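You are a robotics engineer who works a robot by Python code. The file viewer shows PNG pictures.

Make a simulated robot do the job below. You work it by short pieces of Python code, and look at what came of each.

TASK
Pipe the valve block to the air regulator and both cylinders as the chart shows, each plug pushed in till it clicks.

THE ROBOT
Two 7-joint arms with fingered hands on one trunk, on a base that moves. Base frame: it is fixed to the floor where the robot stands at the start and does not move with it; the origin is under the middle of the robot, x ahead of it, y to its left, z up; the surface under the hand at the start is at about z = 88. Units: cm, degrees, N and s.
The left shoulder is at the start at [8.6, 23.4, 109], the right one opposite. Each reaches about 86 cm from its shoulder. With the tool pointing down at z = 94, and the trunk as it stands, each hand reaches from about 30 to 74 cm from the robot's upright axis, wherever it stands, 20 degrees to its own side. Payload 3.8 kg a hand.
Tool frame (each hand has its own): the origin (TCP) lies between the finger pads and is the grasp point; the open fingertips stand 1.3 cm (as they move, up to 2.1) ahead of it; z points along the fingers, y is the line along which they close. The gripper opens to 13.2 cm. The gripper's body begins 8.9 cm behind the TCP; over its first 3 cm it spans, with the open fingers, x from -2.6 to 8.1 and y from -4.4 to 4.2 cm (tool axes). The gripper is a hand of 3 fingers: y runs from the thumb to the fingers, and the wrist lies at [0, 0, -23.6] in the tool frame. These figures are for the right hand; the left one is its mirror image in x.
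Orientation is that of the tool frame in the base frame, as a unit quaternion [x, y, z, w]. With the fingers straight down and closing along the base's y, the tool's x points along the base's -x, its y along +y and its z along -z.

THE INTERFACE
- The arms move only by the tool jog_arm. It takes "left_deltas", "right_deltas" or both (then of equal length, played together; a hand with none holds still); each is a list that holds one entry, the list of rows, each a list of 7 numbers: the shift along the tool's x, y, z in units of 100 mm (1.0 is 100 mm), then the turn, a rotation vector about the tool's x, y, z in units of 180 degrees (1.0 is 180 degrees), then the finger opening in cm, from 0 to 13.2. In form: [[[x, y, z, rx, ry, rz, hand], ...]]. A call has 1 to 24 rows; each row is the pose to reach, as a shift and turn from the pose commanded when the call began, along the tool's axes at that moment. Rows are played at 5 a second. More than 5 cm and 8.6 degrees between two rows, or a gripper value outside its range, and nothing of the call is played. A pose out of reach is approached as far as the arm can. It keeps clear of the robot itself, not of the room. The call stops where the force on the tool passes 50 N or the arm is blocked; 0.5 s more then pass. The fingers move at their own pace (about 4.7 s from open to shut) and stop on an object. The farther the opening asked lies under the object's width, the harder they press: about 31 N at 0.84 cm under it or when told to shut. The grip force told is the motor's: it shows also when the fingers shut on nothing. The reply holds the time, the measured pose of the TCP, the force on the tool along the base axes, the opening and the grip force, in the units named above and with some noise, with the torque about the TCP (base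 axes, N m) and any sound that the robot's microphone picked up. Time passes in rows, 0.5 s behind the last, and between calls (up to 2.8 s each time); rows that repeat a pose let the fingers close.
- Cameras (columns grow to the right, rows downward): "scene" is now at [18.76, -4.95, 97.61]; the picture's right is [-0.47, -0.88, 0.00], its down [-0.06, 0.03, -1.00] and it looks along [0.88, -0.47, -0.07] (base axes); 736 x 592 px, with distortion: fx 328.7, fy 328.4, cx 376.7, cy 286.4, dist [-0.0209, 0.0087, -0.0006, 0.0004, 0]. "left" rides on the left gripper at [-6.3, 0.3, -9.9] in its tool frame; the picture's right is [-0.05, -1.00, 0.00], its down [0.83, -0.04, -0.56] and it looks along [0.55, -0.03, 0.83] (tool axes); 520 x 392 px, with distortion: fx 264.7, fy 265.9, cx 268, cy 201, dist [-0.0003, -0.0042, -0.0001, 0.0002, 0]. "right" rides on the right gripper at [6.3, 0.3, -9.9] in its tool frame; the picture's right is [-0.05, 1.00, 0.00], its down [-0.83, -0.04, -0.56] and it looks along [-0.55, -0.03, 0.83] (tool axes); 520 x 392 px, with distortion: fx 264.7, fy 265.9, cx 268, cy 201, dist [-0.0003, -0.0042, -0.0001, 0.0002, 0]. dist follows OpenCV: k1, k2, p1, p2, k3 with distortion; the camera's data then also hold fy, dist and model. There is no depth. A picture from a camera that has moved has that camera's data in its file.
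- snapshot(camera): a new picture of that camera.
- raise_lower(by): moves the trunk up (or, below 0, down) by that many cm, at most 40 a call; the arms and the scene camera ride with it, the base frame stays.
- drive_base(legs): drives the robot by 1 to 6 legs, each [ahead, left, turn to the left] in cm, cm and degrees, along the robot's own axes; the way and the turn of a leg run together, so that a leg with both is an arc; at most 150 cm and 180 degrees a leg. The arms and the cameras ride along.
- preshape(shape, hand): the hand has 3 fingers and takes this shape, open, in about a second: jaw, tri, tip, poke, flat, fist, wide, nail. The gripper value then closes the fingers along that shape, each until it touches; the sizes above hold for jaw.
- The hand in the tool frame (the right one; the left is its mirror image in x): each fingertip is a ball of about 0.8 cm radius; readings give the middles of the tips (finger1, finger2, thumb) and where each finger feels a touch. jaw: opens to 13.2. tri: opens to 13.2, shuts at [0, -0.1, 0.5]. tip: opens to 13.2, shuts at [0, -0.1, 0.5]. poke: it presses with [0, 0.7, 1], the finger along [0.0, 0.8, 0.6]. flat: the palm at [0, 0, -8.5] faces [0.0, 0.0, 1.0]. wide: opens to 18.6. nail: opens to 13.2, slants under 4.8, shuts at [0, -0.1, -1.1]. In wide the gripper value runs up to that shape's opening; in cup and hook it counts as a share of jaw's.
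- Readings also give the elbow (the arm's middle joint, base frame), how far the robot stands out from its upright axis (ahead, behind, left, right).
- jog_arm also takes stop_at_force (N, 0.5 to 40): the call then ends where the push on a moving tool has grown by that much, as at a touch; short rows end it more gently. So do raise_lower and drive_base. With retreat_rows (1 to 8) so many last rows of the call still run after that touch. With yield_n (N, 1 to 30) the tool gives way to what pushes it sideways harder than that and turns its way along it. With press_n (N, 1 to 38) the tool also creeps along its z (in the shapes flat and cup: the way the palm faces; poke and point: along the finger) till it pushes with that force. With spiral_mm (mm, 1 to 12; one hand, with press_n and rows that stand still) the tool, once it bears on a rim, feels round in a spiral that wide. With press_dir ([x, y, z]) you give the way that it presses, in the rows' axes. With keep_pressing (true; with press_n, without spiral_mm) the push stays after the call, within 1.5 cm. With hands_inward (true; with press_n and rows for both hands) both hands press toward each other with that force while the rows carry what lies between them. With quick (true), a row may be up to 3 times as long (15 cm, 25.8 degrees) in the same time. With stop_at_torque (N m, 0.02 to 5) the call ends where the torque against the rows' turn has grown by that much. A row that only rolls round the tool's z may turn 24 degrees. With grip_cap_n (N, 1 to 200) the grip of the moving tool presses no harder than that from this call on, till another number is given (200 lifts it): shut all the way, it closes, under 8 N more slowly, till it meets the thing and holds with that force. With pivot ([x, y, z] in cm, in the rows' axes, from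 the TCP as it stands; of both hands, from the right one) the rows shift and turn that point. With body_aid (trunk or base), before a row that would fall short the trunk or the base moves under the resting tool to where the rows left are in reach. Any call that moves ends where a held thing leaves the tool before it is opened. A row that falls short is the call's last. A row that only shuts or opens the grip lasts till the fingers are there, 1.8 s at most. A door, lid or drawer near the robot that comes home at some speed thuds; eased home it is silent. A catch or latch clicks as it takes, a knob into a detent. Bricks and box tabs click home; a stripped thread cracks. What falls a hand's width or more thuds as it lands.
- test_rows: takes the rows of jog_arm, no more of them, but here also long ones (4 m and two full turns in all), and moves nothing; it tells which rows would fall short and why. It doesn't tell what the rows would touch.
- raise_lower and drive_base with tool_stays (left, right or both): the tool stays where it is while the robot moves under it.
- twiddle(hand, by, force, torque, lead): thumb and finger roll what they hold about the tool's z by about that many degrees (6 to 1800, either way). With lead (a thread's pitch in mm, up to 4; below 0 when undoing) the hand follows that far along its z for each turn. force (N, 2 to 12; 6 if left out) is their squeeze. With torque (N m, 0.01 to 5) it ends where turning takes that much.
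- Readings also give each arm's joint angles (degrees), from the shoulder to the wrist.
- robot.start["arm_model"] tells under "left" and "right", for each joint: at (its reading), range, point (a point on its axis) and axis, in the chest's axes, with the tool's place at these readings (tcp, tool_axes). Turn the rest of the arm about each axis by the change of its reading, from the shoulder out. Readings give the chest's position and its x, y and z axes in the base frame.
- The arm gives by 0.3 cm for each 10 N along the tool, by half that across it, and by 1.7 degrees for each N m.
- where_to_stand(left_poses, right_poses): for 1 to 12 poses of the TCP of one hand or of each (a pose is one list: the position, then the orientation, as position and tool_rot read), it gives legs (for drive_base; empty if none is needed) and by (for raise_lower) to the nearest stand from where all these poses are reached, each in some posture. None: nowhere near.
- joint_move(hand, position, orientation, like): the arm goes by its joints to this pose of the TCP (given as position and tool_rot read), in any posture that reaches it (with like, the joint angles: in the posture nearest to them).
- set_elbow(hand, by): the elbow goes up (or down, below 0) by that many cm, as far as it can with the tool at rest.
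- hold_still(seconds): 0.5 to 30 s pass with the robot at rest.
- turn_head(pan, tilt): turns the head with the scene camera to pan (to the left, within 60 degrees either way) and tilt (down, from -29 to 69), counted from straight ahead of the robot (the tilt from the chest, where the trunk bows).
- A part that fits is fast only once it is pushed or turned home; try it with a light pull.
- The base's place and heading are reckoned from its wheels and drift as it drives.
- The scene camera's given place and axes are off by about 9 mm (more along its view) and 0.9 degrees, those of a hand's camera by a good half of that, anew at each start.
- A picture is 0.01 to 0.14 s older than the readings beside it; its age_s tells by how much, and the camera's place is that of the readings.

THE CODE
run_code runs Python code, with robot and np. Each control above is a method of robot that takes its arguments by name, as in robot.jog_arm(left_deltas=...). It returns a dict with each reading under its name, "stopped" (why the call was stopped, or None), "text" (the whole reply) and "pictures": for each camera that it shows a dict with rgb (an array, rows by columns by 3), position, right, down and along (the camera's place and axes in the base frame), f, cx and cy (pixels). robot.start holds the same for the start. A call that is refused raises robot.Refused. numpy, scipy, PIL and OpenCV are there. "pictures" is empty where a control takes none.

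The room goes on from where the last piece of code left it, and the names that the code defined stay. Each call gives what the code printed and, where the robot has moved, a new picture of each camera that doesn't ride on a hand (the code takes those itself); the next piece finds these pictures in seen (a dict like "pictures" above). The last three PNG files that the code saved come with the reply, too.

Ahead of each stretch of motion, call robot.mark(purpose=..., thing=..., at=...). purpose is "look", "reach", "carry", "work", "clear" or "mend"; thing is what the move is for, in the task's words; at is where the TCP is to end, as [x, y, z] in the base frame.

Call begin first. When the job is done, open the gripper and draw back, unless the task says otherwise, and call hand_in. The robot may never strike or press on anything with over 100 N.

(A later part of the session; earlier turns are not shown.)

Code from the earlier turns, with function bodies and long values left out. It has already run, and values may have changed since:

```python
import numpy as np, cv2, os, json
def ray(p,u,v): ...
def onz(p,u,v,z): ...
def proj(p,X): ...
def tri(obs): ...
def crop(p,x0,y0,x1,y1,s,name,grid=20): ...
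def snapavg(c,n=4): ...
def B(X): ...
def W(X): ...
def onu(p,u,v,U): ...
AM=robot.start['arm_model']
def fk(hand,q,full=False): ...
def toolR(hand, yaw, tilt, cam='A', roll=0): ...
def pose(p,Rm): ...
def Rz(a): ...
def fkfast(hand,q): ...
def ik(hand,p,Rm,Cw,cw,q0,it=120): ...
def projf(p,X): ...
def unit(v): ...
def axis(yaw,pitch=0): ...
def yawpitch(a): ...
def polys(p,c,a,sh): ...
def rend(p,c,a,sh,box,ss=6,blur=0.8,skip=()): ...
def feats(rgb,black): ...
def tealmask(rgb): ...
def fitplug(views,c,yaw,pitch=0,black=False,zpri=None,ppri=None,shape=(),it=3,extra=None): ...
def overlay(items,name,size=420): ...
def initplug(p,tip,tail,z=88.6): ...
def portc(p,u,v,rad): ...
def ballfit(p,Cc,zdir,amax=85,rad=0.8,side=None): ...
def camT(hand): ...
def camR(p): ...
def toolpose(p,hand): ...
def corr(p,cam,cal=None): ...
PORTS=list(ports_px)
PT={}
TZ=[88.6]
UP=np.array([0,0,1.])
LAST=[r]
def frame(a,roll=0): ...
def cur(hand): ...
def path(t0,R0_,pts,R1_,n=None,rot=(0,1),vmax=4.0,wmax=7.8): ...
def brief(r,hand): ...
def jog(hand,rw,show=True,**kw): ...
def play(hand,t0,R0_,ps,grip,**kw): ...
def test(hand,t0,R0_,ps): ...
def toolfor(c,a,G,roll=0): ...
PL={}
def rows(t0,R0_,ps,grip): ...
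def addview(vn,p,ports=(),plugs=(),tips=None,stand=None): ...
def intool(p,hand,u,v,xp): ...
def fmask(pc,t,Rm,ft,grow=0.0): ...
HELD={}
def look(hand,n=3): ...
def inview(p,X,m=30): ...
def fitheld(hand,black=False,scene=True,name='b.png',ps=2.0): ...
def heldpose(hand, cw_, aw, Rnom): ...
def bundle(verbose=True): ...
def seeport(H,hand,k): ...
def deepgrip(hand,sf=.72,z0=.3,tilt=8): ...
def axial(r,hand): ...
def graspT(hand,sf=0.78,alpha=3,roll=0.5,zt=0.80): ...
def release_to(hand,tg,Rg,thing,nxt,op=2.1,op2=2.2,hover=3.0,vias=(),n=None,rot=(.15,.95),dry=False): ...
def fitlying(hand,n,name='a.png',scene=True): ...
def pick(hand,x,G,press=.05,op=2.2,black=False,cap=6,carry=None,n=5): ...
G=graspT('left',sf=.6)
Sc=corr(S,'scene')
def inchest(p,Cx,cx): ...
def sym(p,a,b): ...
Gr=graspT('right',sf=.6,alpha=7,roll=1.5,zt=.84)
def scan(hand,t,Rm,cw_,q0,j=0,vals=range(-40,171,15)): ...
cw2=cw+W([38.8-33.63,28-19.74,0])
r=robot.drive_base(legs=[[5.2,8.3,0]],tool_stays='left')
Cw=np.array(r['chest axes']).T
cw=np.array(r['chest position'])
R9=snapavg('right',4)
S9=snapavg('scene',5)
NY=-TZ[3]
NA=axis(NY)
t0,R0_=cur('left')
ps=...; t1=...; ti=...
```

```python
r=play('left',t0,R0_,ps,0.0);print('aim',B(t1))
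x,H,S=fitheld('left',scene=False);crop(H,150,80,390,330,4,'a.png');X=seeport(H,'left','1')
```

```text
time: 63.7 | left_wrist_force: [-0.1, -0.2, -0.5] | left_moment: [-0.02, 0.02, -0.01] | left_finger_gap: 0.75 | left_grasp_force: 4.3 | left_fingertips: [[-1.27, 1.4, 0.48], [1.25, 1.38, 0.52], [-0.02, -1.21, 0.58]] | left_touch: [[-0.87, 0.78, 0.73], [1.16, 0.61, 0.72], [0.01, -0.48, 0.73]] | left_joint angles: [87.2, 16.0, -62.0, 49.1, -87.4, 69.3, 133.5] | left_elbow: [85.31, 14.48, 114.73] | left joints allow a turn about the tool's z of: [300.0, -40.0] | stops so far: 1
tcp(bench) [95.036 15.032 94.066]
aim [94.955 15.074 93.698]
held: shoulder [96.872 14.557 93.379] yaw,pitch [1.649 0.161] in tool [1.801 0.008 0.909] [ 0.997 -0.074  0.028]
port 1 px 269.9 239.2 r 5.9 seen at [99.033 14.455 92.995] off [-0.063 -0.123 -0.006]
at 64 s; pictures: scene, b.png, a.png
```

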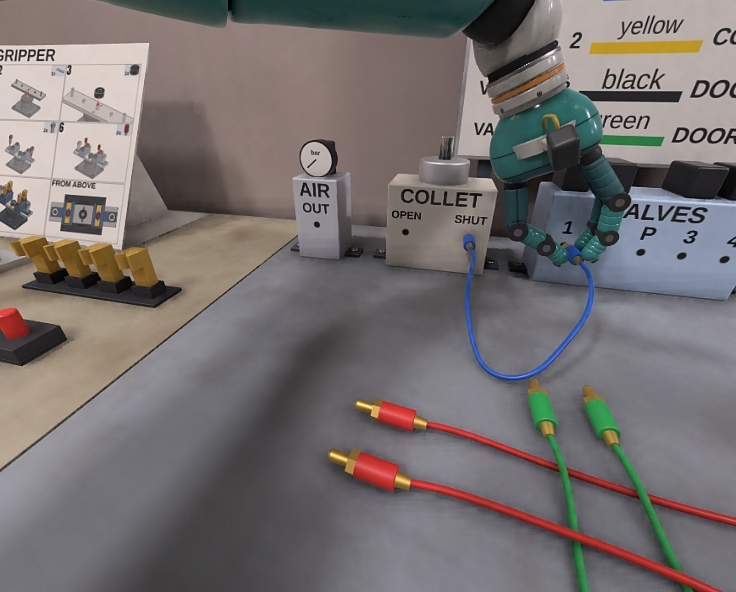

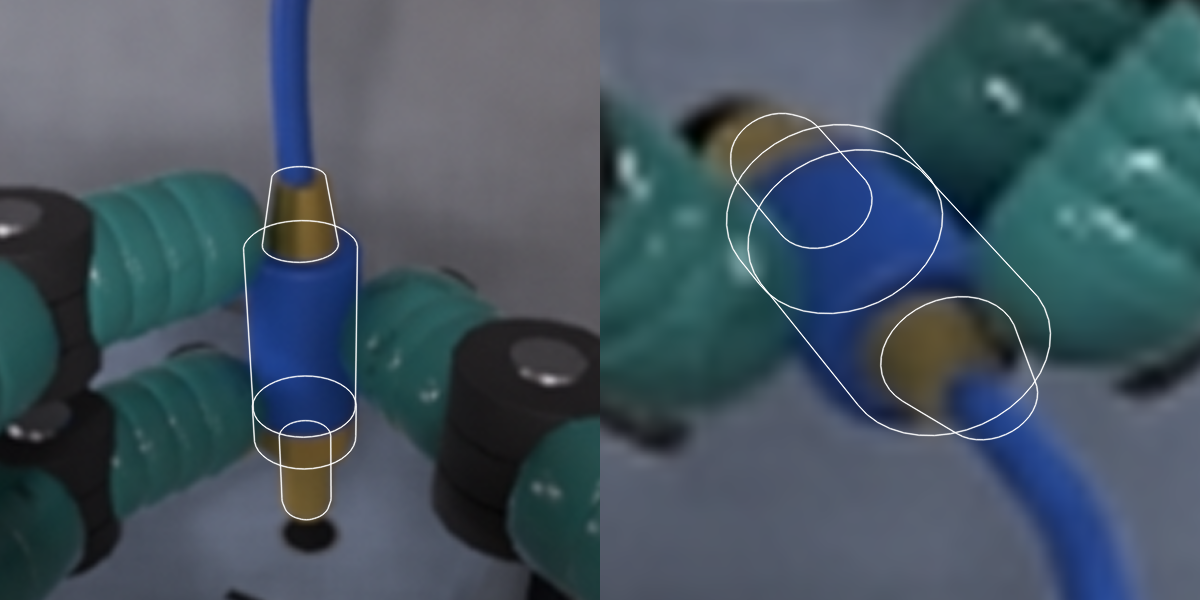

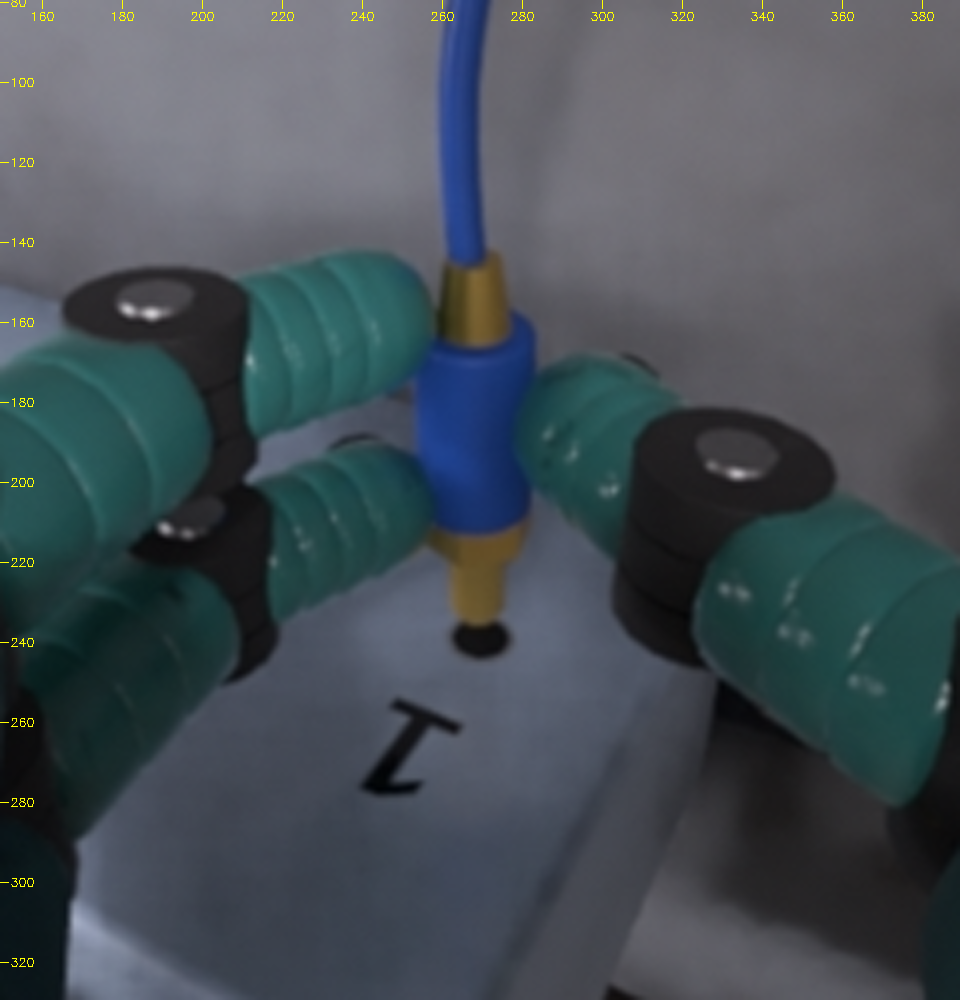

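```python
def portat(H,hand,k,u,v):
    o,d=ray(corr(H,hand),u,v);X=o+d*((PT[k]-o)@d);print('port',k,B(X),'off',B(X-PT[k]));return X
def stage1(hand,X,thing,black=False,gap=.35):
    t0,R0_=cur(hand);t1,R1_=heldpose(hand,X-NA*1.7,NA,R0_);D=1.7-gap
    ps=path(t0,R0_,[t1],R1_,n=3)+[(t1+NA*D*f,R1_) for f in (.22,.44,.66,.86,1,1)]
    robot.mark(purpose="work",thing=thing,at=(t1+NA*1.7).tolist())
    r=play(hand,t0,R0_,ps,0.0,stop_at_force=12);print('force',axial(r,hand))
    x,H,S=fitheld(hand,black=black,scene=False);crop(H,215,135,325,255,7,'a.png',10);print('gap to face',(X-x[:3])@NA);return x,H,S
X=portat(H,'left','1',269.8,238.8)
x,H,S=stage1('left',X,"push the blue plug into VALVES 1")
```

```text
port 1 [99.018 14.444 92.984] off [-0.078 -0.134 -0.017]
time: 65.7 | left_wrist_force: [-3.6, 0.6, -0.6] | left_moment: [0.01, 0.02, -0.05] | left_finger_gap: 0.73 | left_grasp_force: 5.4 | left_fingertips: [[-1.13, 1.36, 0.54], [1.25, 1.38, 0.52], [0.01, -1.06, 0.4]] | left_touch: [[-0.91, 0.85, 0.65], [1.16, 0.69, 0.65], [0.09, -0.48, 0.65]] | left_joint angles: [89.7, 10.4, -60.8, 34.7, -84.9, 71.4, 123.1] | left_elbow: [83.09, 11.63, 115.19] | left joints allow a turn about the tool's z of: [290.0, -50.0] | stops so far: 1
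tcp(bench) [96.719 15.053 93.629]
force [-3.545 -0.867 -0.6  ]
held: shoulder [98.417 14.551 92.936] yaw,pitch [ 1.041 -0.501] in tool [1.684 0.002 0.882] [ 0.995 -0.094  0.02 ]
gap to face 0.6017075221290769
at 66 s; pictures: scene, b.png, a.png
```

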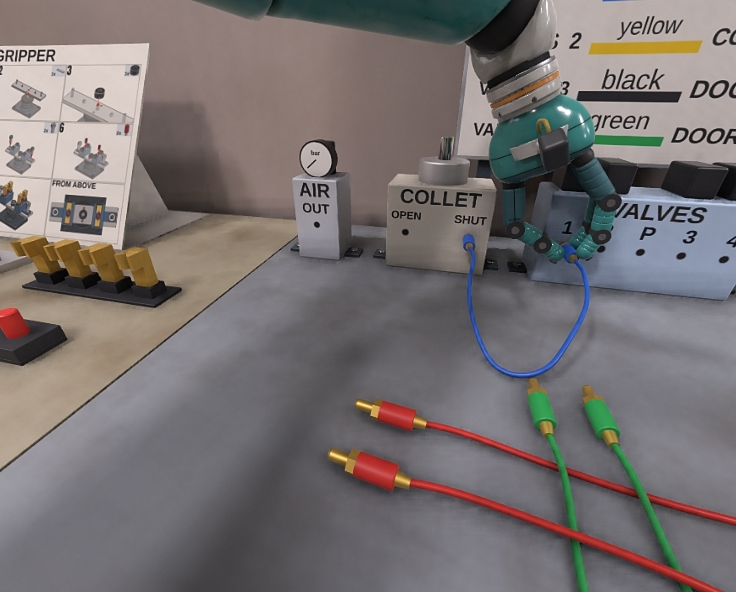

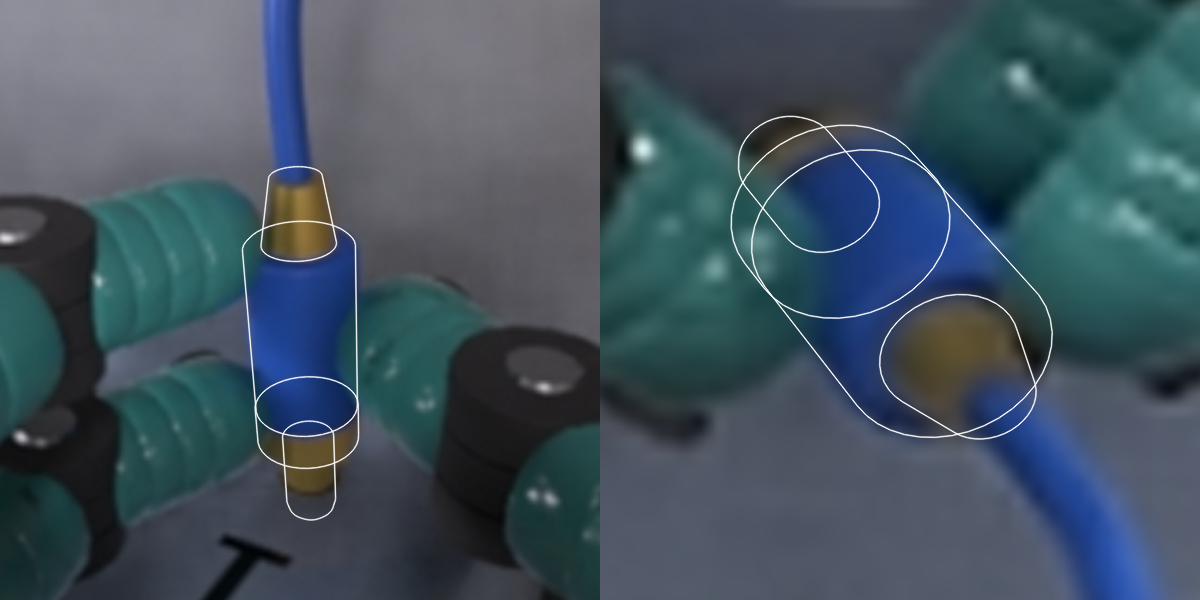

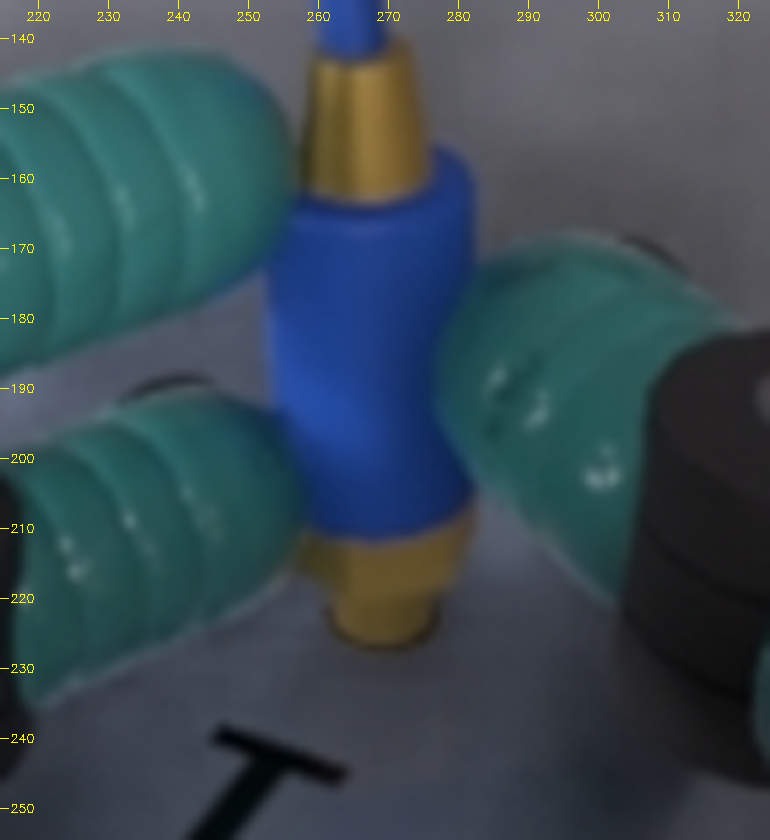

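```python
def stage2(hand,black=False,op=1.9,tilt=8,over=.55,cam='A'):
    t0,R0_=cur(hand);c0,a0=HELD[hand];c=t0+R0_@(c0+a0*.8)-NA*.8;F=axial(LAST[0],hand);t0c=t0-W(F*[.043,0,0])
    dg=deepgrip(hand,tilt=tilt)
    if cam=='B': dg=(dg[0]*[-1,1,1],dg[1]*[-1,1,1])
    HELD[hand]=dg;t1,R1_=heldpose(hand,c,NA,R0_)
    ps=[(t0,R0_)]*2+path(t0,R0_,[t1],R1_,n=3);ps+=[ps[-1]]
    r=play(hand,t0c,R0_,ps,[0.0,op,op,op,op,0.2],grip_cap_n=25)
    x,H,S=fitheld(hand,black=black,scene=False);crop(H,215,135,325,255,6,'a.png',10)
    if r[hand+'_grasp_force']<15 or not .55<r[hand+'_finger_gap']<1.3 or np.linalg.norm(HELD[hand][0]-dg[0])>.35: print('CHECK GRIP');return
    return push(hand,black,.62+over)
def push(hand,black,D):
    t0,R0_=cur(hand);r=play(hand,t0,R0_,[(t0+NA*D*f,R0_) for f in (.2,.42,.64,.84,1,1,1)],0.2,stop_at_force=28);print('force',axial(r,hand))
    x,H,S=fitheld(hand,black=black,scene=False);crop(H,215,135,325,255,6,'c.png',10);return r
def pull(hand,black=False):
    F=-axial(LAST[0],hand)[0];d=(F+4)*.043;t0,R0_=cur(hand)
    r=play(hand,t0,R0_,[(t0-NA*d*f,R0_) for f in (.5,1,1,1)],0.2,show=False);print('pull',axial(r,hand),r.get('heard'),r['stopped'])
    x,H,S=fitheld(hand,black=black,scene=False);crop(H,215,135,325,255,6,'c.png',10);return r
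r=stage2('left')
```

```text
time: 68.5 | left_wrist_force: [-1.1, -0.5, 0.2] | left_moment: [0.0, 0.02, -0.06] | left_finger_gap: 0.91 | left_grasp_force: 24.5 | left_fingertips: [[-1.22, 1.17, 0.49], [1.18, 1.21, 0.43], [0.03, -1.21, 0.32]] | left_touch: [[-0.71, 0.73, 0.44], [1.17, 0.67, 0.53], [-0.02, -0.63, 0.44]] | left_joint angles: [86.7, 16.6, -64.5, 52.2, -92.0, 63.4, 139.8] | left_elbow: [84.83, 14.68, 114.86] | left joints allow a turn about the tool's z of: [310.0, -30.0] | stops so far: 1
tcp(bench) [96.523 14.724 93.216]
held: shoulder [98.5   14.583 92.978] yaw,pitch [ 2.357 -0.657] in tool [ 1.914 -0.024  0.566] [ 0.988 -0.062  0.139]
time: 70.2 | left_wrist_force: [-9.4, 3.4, 0.5] | left_mean force: [-10.18, 4.82, -0.31] | left_moment: [-0.02, -0.01, 0.0] | left_finger_gap: 0.93 | left_grasp_force: 25.1 | left_fingertips: [[-1.22, 1.17, 0.49], [1.3, 1.25, 0.45], [0.04, -1.15, 0.27]] | left_touch: [[-0.9, 0.74, 0.46], [1.19, 0.75, 0.35], [-0.02, -0.53, 0.28]] | left_joint angles: [87.4, 14.5, -63.8, 46.9, -90.5, 64.2, 135.9] | left_elbow: [84.83, 13.67, 114.46] | left joints allow a turn about the tool's z of: [300.0, -30.0] | heard: snap | stops so far: 1
tcp(bench) [97.192 14.741 93.221]
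force [-11.256   0.42   -0.31 ]
held: shoulder [99.135 14.63  92.991] yaw,pitch [ 3.131 -0.539] in tool [ 1.891 -0.051  0.513] [ 0.99  -0.075  0.117]
at 70 s; pictures: scene, a.png, b.png, c.png
```

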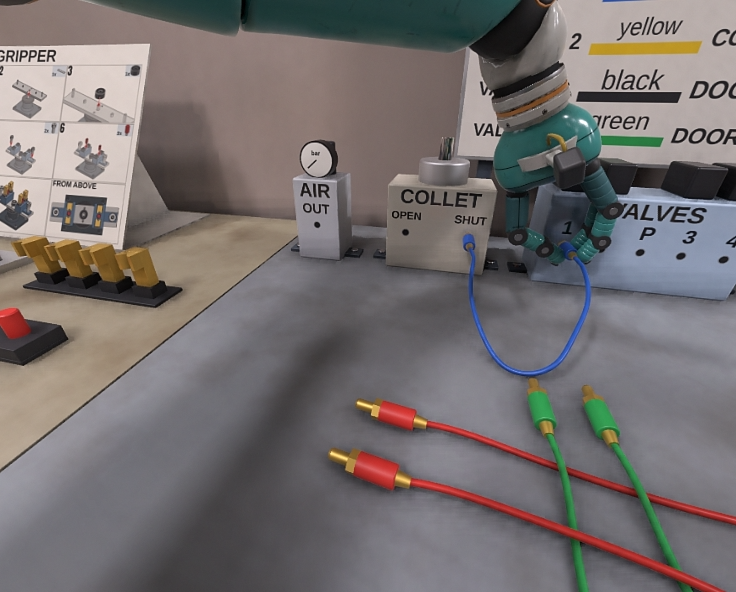

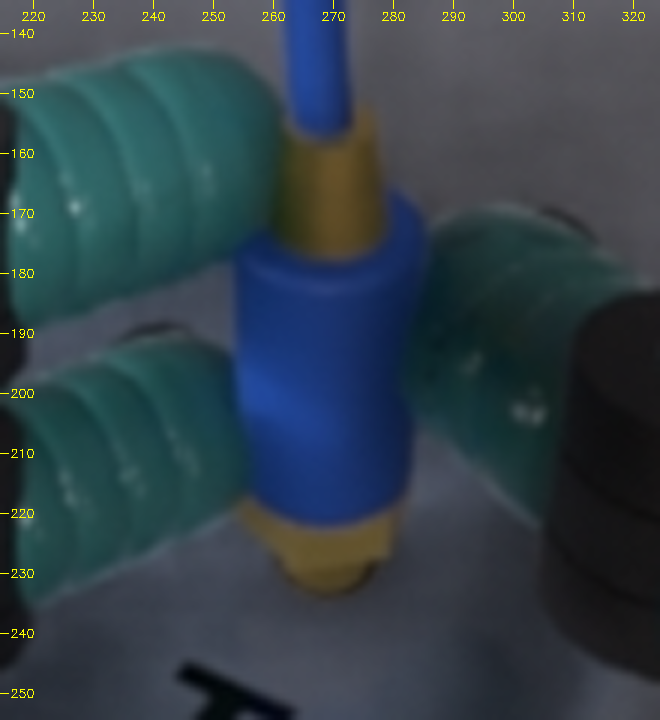

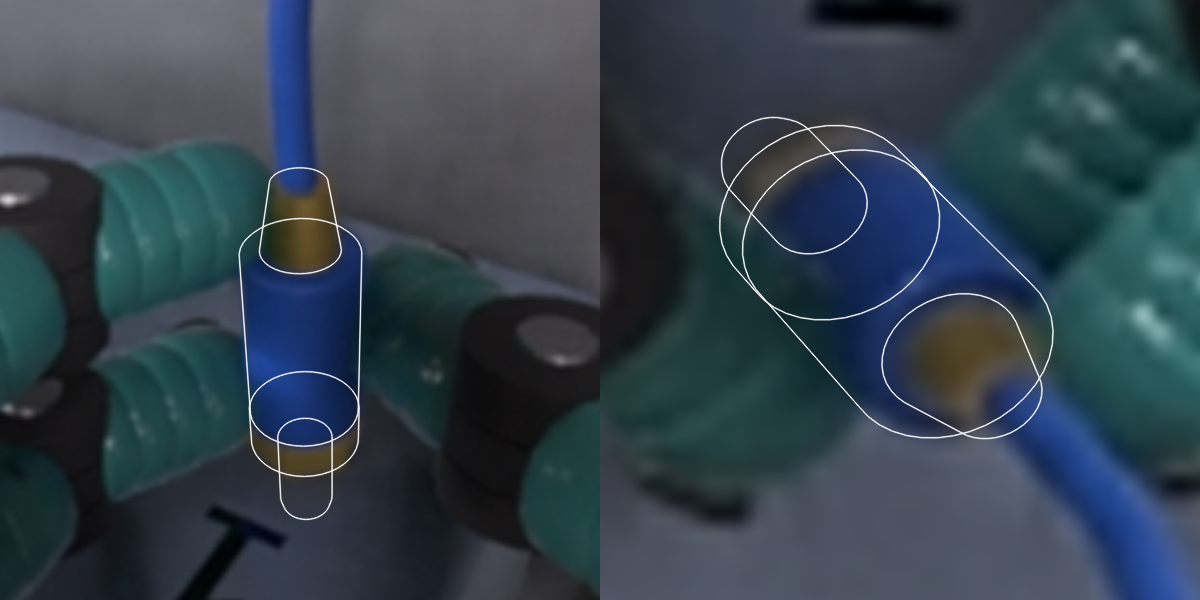

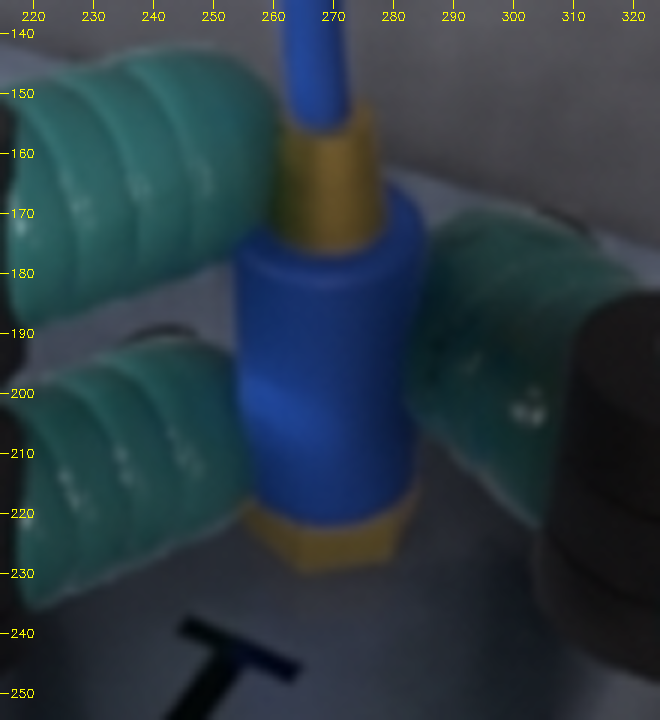

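```python
r=pull('left')
S=snapavg('scene',4);Sc=corr(S,'scene');it_=[]
for n in ['g1','g2','r1','r2']:
    x=fitplug([Sc],PL[n][:3]+W([-.1,-.15,0]),PL[n][3],zpri=(88.64,.003),ppri=(0,.1),it=4);PL[n]=x;print(n,B(x[:3]),x[3:]);it_.append((Sc,x))
overlay(it_,'a.png',350)
Gr=graspT('right',sf=.6,alpha=4,roll=.7,zt=.82)
tR,RR=cur('right')
for off in (0,4,8):
    tg,Rg=toolfor(PL['g1'][:3],axis(PL['g1'][3]),Gr);Rg=Rz(off)@Rg
    psR=path(tR,RR,[W(B(tR)*.4+B(tg)*.6+[0,0,4]),tg+UP*3],Rg,n=22);print(off,test('right',tR,RR,psR+[(tg,Rg)]).split('\n')[0])
```

```text
Traceback (most recent call last):
  File "code51", line 2, in <module>
    r=pull('left')
  File "code50", line 17, in pull
    r=play(hand,t0,R0_,[(t0-NA*d*f,R0_) for f in (.5,1,1,1)],0.2,show=False);print('pull',axial(r,hand),r.get('heard'),r['stopped'])
  File "code14", line 37, in play
    r=jog(hand,rows(t0,R0_,ps[i:i+sz],g[i:i+sz]),show=i+sz>=len(ps),**kw);t0,R0_=ps[min(i+sz,len(ps))-1]
TypeError: jog() got multiple values for keyword argument 'show'
at 70 s; pictures: none, as the robot has not moved
```

```python
def pull(hand,black=False):
    F=-axial(LAST[0],hand)[0];d=(F+4)*.043;t0,R0_=cur(hand)
    r=jog(hand,rows(t0,R0_,[(t0-NA*d*f,R0_) for f in (.5,1,1,1)],0.2),show=False);print('pull',axial(r,hand),r.get('heard'),r['stopped'])
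    x,H,S=fitheld(hand,black=black,scene=False);crop(H,215,135,325,255,5,'c.png',10);return r
r=pull('left')
S=snapavg('scene',4);Sc=corr(S,'scene');it_=[]
for n in ['g1','g2','r1','r2']:
    x=fitplug([Sc],PL[n][:3]+W([-.1,-.15,0]),PL[n][3],zpri=(88.64,.003),ppri=(0,.1),it=4);PL[n]=x;print(n,B(x[:3]),x[3:]);it_.append((Sc,x))
overlay(it_,'a.png',350)
Gr=graspT('right',sf=.6,alpha=4,roll=.7,zt=.82)
tR,RR=cur('right')
for off in (0,4,8):
    tg,Rg=toolfor(PL['g1'][:3],axis(PL['g1'][3]),Gr);Rg=Rz(off)@Rg
    psR=path(tR,RR,[W(B(tR)*.4+B(tg)*.6+[0,0,4]),tg+UP*3],Rg,n=22);print(off,test('right',tR,RR,psR+[(tg,Rg)]).split('\n')[0])
```

```text
pull [-0.172 -1.858 -0.19 ] None None
held: shoulder [99.178 14.532 92.937] yaw,pitch [ 2.508 -0.753] in tool [ 1.936 -0.019  0.542] [ 0.989 -0.066  0.135]
g1 [79.284 16.521 88.64 ] [ 1.379 -0.02 ]
g2 [79.136 20.314 88.64 ] [1.543 0.059]
r1 [75.188 31.45  88.641] [82.516  0.029]
r2 [71.18  31.982 88.641] [82.205  0.04 ]
0 right hand would fall short: row 12, 13, 14, 15, 16, 17, 18, 19, 20, 21, 22, 23 (row 12: joint 1, 2 at its end (1 is at the shoulder); short by 1.6 cm and 0.0 degrees; another posture of the arm reaches the last pose; with body_aid the robot looks for a place from which the rows are in reach)
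4 right hand would fall short: row 12, 13, 14, 15, 16, 17, 18, 19, 20, 21, 22, 23 (row 12: joint 1, 2 at its end (1 is at the shoulder); short by 1.6 cm and 0.0 degrees; another posture of the arm reaches the last pose; with body_aid the robot looks for a place from which the rows are in reach)
8 right hand would fall short: row 12, 13, 14, 15, 16, 17, 18, 19, 20, 21, 22, 23 (row 12: joint 1, 2 at its end (1 is at the shoulder); short by 1.5 cm and 0.0 degrees; another posture of the arm reaches the last pose; with body_aid the robot looks for a place from which the rows are in reach)
at 71 s; pictures: scene, b.png, c.png, a.png
```

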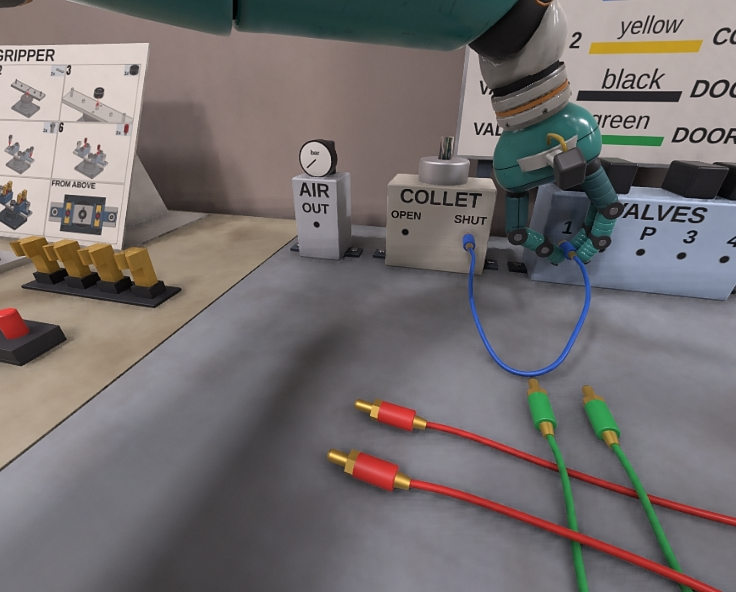

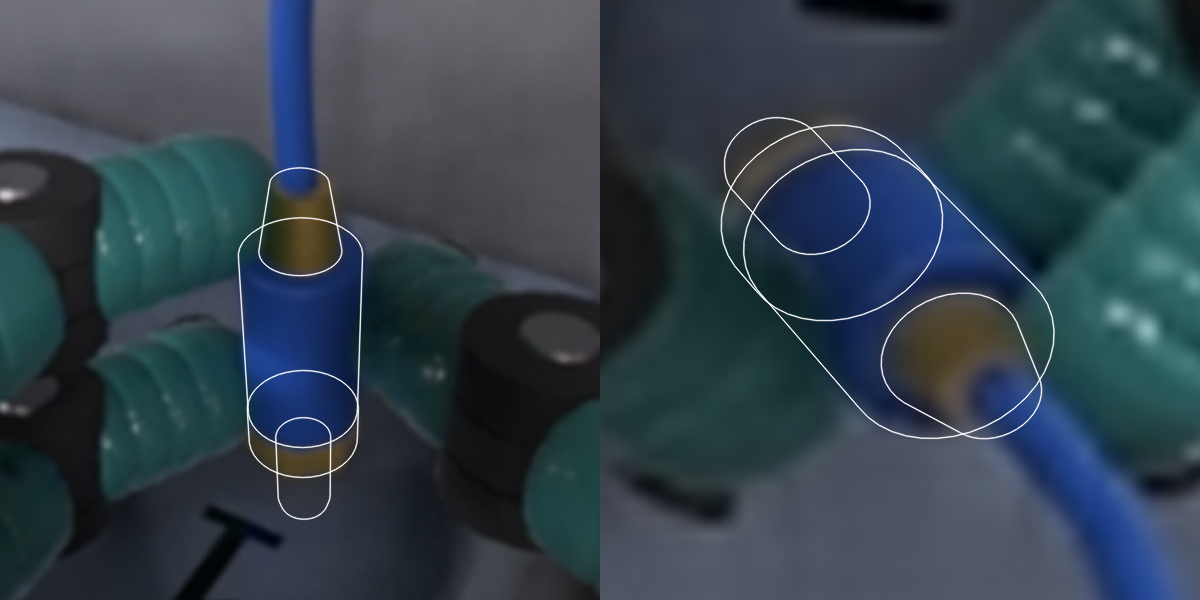

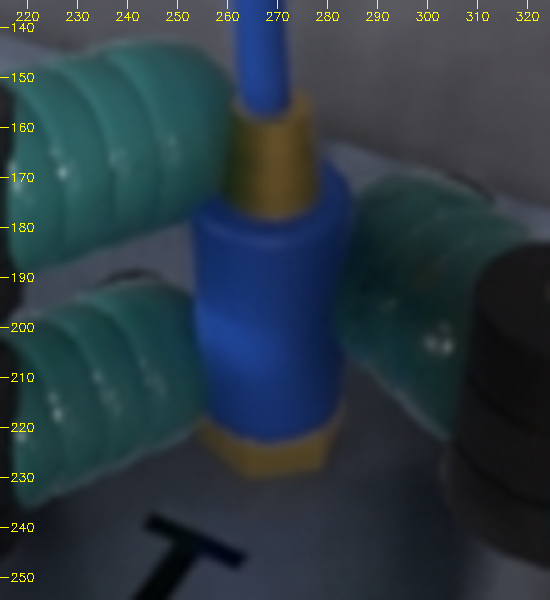

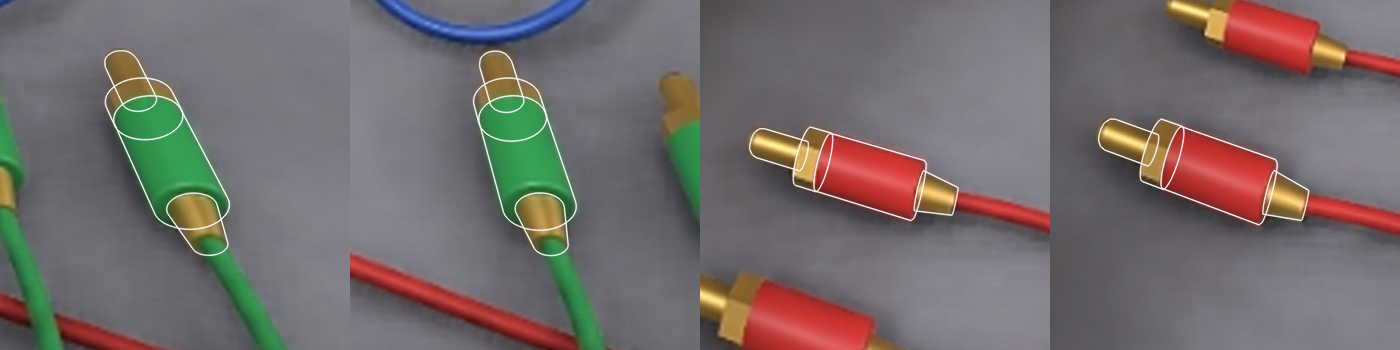

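```python
def pull(hand,black=False,d=None):
    F=-axial(LAST[0],hand)[0];d=d or F*.045+.36;t0,R0_=cur(hand)
    r=jog(hand,rows(t0,R0_,[(t0-NA*d*f,R0_) for f in ((.5,1,1,1) if d>.4 else (1,1,1))],0.2),show=False);print('pull',axial(r,hand),r.get('heard'),r['stopped'])
    x,H,S=fitheld(hand,black=black,scene=False);crop(H,215,135,325,255,5,'c.png',10);return r
r=pull('left',d=.25)
for off in (0,7):
  tg,Rg=toolfor(PL['g1'][:3],axis(PL['g1'][3]),Gr);Rg=Rz(off)@Rg
  for via in ([80,0,98],[81,-6,97],[82,-10,95],[86,-8,95],[76,-8,95]):
    psR=path(tR,RR,[W(via),tg+UP*3],Rg,n=22);print(off,via,test('right',tR,RR,psR+[(tg,Rg)]).split('\n')[0][:230])
```

```text
pull [ 5.535 -2.099  0.02 ] None None
held: shoulder [99.105 14.536 92.926] yaw,pitch [ 2.262 -1.325] in tool [1.964 0.009 0.563] [ 0.986 -0.067  0.15 ]
0 [80, 0, 98] right hand would fall short: row 13, 14, 15, 16, 17, 18, 19, 20, 21, 22, 23 (row 13: joint 1, 2 at its end (1 is at the shoulder); short by 1.6 cm and 0.0 degrees; another posture of the arm reaches the last pose; with body_aid th
0 [81, -6, 97] right hand would fall short: row 14, 15, 16, 17, 18, 19, 20, 21, 22, 23 (row 14: joint 1, 2 at its end (1 is at the shoulder); short by 0.8 cm and 0.0 degrees; another posture of the arm reaches the last pose; with body_aid the ro
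0 [82, -10, 95] right hand would fall short: row 16, 17, 18, 19, 20, 21, 22, 23 (row 16: joint 1, 2 at its end (1 is at the shoulder); short by 2.5 cm and 0.0 degrees; another posture of the arm reaches the last pose; with body_aid the robot look
0 [86, -8, 95] right hand would fall short: row 8, 9, 10, 11, 12, 13, 14, 15, 16, 17, 18, 19, 20, 21, 22, 23 (row 8: joint 1, 2 at its end (1 is at the shoulder); short by 1.0 cm and 0.0 degrees; another posture of the arm reaches the last pose;
0 [76, -8, 95] right hand would fall short: row 17, 18, 19, 20, 21, 22, 23 (row 17: joint 1, 2 at its end (1 is at the shoulder); short by 2.8 cm and 0.0 degrees; another posture of the arm reaches the last pose; with body_aid the robot looks fo
7 [80, 0, 98] right hand would fall short: row 13, 14, 15, 16, 17, 18, 19, 20, 21, 22, 23 (row 13: joint 1, 2 at its end (1 is at the shoulder); short by 1.5 cm and 0.0 degrees; another posture of the arm reaches the last pose; with body_aid th
7 [81, -6, 97] right hand would fall short: row 14, 15, 16, 17, 18, 19, 20, 21, 22, 23 (row 14: joint 1, 2 at its end (1 is at the shoulder); short by 0.8 cm and 0.0 degrees; another posture of the arm reaches the last pose; with body_aid the ro
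7 [82, -10, 95] right hand would fall short: row 16, 17, 18, 19, 20, 21, 22, 23 (row 16: joint 1, 2 at its end (1 is at the shoulder); short by 2.4 cm and 0.0 degrees; another posture of the arm reaches the last pose; with body_aid the robot look
7 [86, -8, 95] right hand would fall short: row 8, 9, 10, 11, 12, 13, 14, 15, 16, 17, 18, 19, 20, 21, 22, 23 (row 8: joint 1, 2 at its end (1 is at the shoulder); short by 1.0 cm and 0.0 degrees; another posture of the arm reaches the last pose;
7 [76, -8, 95] right hand would fall short: row 17, 18, 19, 20, 21, 22, 23 (row 17: joint 1, 2 at its end (1 is at the shoulder); short by 2.7 cm and 0.0 degrees; another posture of the arm reaches the last pose; with body_aid the robot looks fo
at 72 s; pictures: scene, b.png, c.png
```

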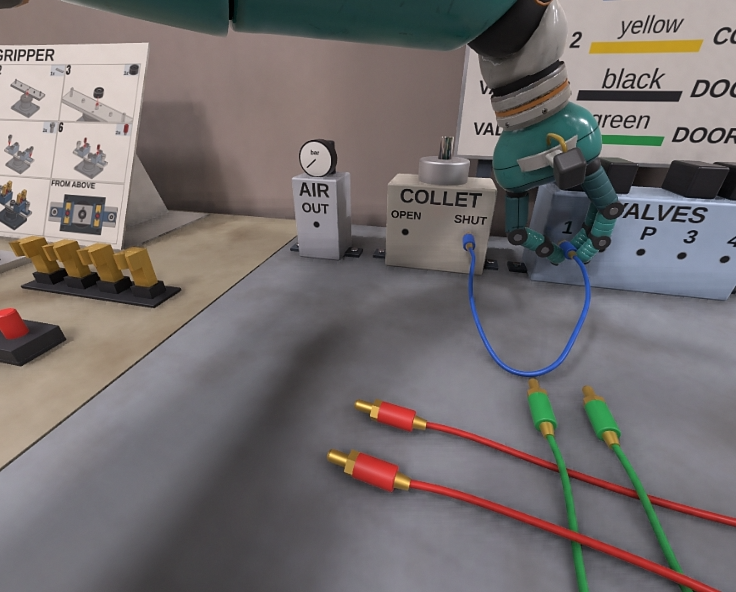

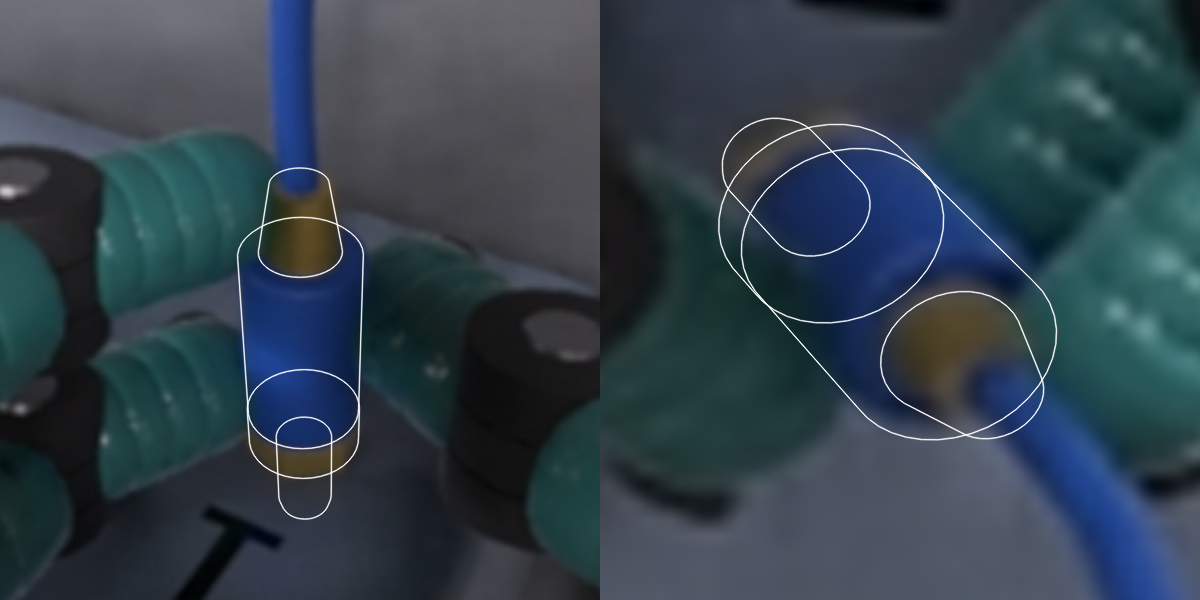

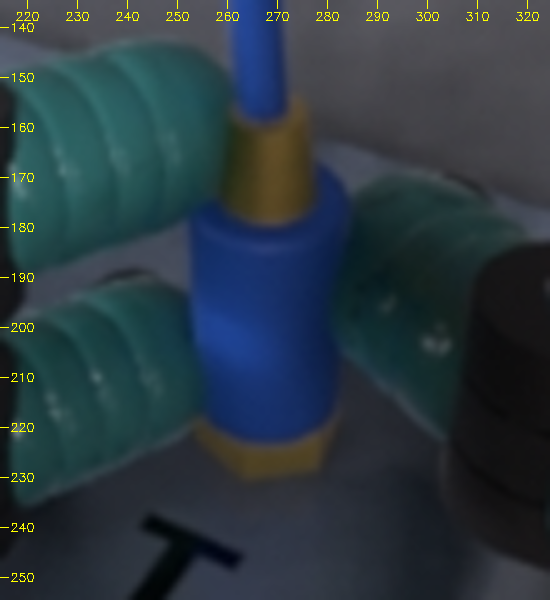

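```python
tg,Rg=toolfor(PL['g1'][:3],axis(PL['g1'][3]),Gr);Rg=Rz(7)@Rg
qa=np.array(LAST[0]['right_joint angles'])
for hz in (5,8):
  for q0 in ([62,48,-55,120,-113,98,160],[80,53,-78,120,-104,78,165]):
    qb,e,el=ik('right',tg+UP*hz,Rg,Cw,cw,q0,it=15);print(hz,qb.round(0),round(e,2),el.round(0))
    for s in np.linspace(0,1,8)[1:-1]:
        tt,Rt,pts,_=fkfast('right',qa+(qb-qa)*s);print('   tcp',B(Cw@tt+cw).round(0),'z',B(Cw@Rt[:,2]).round(2),'elbow',B(Cw@pts[3]+cw).round(0))
t0,R0_=cur('left');tp=W([70,56,104]);Rp=toolR('left',-10,5)
psL=path(t0,R0_,[t0-R0_[:,2]*2.2-NA*.5,t0-R0_[:,2]*4.5-NA*4,tp],Rp,n=22,rot=(.1,1));print(len(psL),test('left',t0,R0_,psL),ik('left',tp,Rp,Cw,cw,[80,50,-70,90,-90,70,120]))
```

```text
5 [  69.   43.  -52.  115. -104.  103.  161.] 0.0 [ 68. -12. 111.]
   tcp [ 78. -20. 111.] z [ 0.05 -0.02 -1.  ] elbow [ 47. -22. 138.]
   tcp [ 74. -24. 107.] z [ 0.05  0.05 -1.  ] elbow [ 43. -27. 132.]
   tcp [ 72. -23. 101.] z [ 0.01  0.14 -0.99] elbow [ 42. -29. 125.]
   tcp [ 74. -17.  95.] z [-0.04  0.22 -0.97] elbow [ 46. -30. 117.]
   tcp [76. -6. 92.] z [-0.09  0.22 -0.97] elbow [ 53. -27. 112.]
   tcp [78.  5. 92.] z [-0.07  0.14 -0.99] elbow [ 61. -21. 109.]
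5 [ 87.  51. -74. 115. -94.  84. 164.] 0.0 [ 69. -13. 120.]
   tcp [ 79. -20. 111.] z [ 0.09 -0.01 -1.  ] elbow [ 47. -21. 138.]
   tcp [ 75. -24. 108.] z [ 0.12  0.06 -0.99] elbow [ 43. -26. 134.]
   tcp [ 75. -22. 102.] z [ 0.11  0.18 -0.98] elbow [ 43. -29. 127.]
   tcp [ 77. -14.  97.] z [ 0.05  0.28 -0.96] elbow [ 47. -29. 120.]
   tcp [79. -3. 94.] z [-0.02  0.29 -0.96] elbow [ 54. -27. 116.]
   tcp [79.  8. 94.] z [-0.04  0.2  -0.98] elbow [ 62. -21. 117.]
8 [  72.   43.  -50.  115. -101.  106.  161.] 0.0 [ 68. -12. 112.]
   tcp [ 78. -19. 111.] z [ 0.06 -0.01 -1.  ] elbow [ 47. -22. 138.]
   tcp [ 74. -24. 108.] z [ 0.06  0.06 -1.  ] elbow [ 43. -27. 133.]
   tcp [ 73. -22. 102.] z [ 0.03  0.17 -0.99] elbow [ 42. -29. 125.]
   tcp [ 74. -16.  97.] z [-0.03  0.24 -0.97] elbow [ 46. -30. 118.]
   tcp [77. -6. 95.] z [-0.09  0.24 -0.97] elbow [ 53. -27. 112.]
   tcp [78.  6. 95.] z [-0.07  0.16 -0.98] elbow [ 61. -20. 111.]
8 [ 90.  52. -72. 116. -90.  86. 163.] 0.0 [ 69. -13. 122.]
   tcp [ 79. -19. 112.] z [ 0.1  -0.01 -1.  ] elbow [ 47. -21. 139.]
   tcp [ 76. -23. 109.] z [ 0.13  0.07 -0.99] elbow [ 43. -26. 134.]
   tcp [ 75. -21. 104.] z [ 0.12  0.2  -0.97] elbow [ 43. -29. 127.]
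   tcp [ 77. -14.  99.] z [ 0.06  0.3  -0.95] elbow [ 47. -29. 121.]
   tcp [79. -3. 97.] z [-0.01  0.31 -0.95] elbow [ 54. -27. 117.]
   tcp [79.  8. 97.] z [-0.03  0.21 -0.98] elbow [ 62. -21. 118.]
22 every row is in reach
left fingertips at the last pose, as now bent (base frame): [[84.7, 23.7, 103.8], [86.7, 22.3, 104.0], [86.9, 24.9, 104.1]] (array([ 89.694,  98.924, -70.79 , 135.183, -75.896,  81.874, 137.184]), np.float64(1.3293037379376718e-14), array([ 49.334,  79.689, 129.088]))
at 72 s; pictures: scene
```

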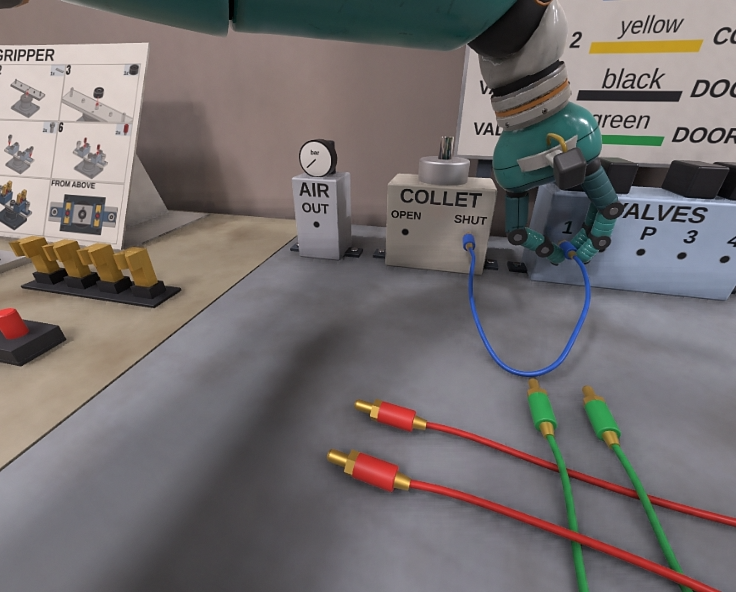

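```python
t0,R0_=cur('left');t0c=t0-NA*.25;tp=W([73,58,103])
psL=path(t0,R0_,[t0-R0_[:,2]*2.2-NA*.5,t0-R0_[:,2]*4.5-NA*4,tp],Rp,n=21,rot=(.1,1))
robot.mark(purpose="clear",thing="blue plug in VALVES 1",at=tp.tolist())
jog('left',[[0,0,0,0,0,0,2.1]],show=False);assert LAST[0]['left_finger_gap']>1.5
r=robot.jog_arm(left_deltas=[rows(t0c,R0_,psL,[2.1]*4+[4.0]*(len(psL)-4))],right_deltas=[[[0,0,0,0,0,0,2.1]]*len(psL)]);LAST[0]=r;brief(r,'left');brief(r,'right')
robot.mark(purpose="reach",thing="green hose's first plug",at=tg.tolist())
pq=pose(tg+UP*6,Rg)
r=robot.joint_move(hand='right',position=pq[:3],orientation=pq[3:],like=[84,50,-70,115,-95,88,163]);LAST[0]=r;brief(r,'right');print(B(cur('right')[0]),B(tg))
x=fitlying('right','g1')
```

```text
time: 79.8 | left_wrist_force: [0.4, -0.1, -0.5] | left_moment: [-0.03, 0.0, 0.02] | left_finger_gap: 4.05 | left_grasp_force: 0.0 | left_fingertips: [[-1.22, 2.81, 0.47], [1.24, 2.82, 0.44], [-0.12, -2.83, 0.48]] | left_joint angles: [74.1, 95.3, -55.7, 127.2, -78.3, 86.1, 131.9] | left_elbow: [77.95, 53.58, 126.78] | left joints allow a turn about the tool's z of: [300.0, -40.0] | right joints allow a turn about the tool's z of: [60.0, -290.0] | stops so far: 1
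time: 79.8 | right_wrist_force: [0.2, 0.9, 0.5] | right_moment: [0.0, 0.01, 0.01] | right_finger_gap: 2.06 | right_grasp_force: 0.1 | right_fingertips: [[1.22, 1.79, 0.4], [-1.18, 1.75, 0.44], [0.03, -1.94, 0.43]] | right_joint angles: [-34.8, 146.2, 35.2, 87.8, -44.3, 72.9, 107.8] | right_elbow: [43.11, -35.78, 139.53] | left joints allow a turn about the tool's z of: [300.0, -40.0] | right joints allow a turn about the tool's z of: [60.0, -290.0] | stops so far: 1
time: 84.5 | right_wrist_force: [-0.4, 0.4, -0.5] | right_moment: [-0.01, -0.03, -0.01] | right_finger_gap: 2.06 | right_grasp_force: 0.1 | right_fingertips: [[1.22, 1.79, 0.4], [-1.18, 1.75, 0.44], [0.03, -1.94, 0.43]] | right_joint angles: [83.7, 50.3, -68.4, 115.1, -94.7, 88.9, 162.9] | right_elbow: [57.9, -38.83, 118.81] | stops so far: 1
[77.717 16.459 95.613] [77.462 16.517 89.458]
g1 [79.514 16.485 88.64 ] [1.016 0.019] moved [ 0.23  -0.036  0.   ] -0.4
at 84 s; pictures: scene, a.png, b.png
```

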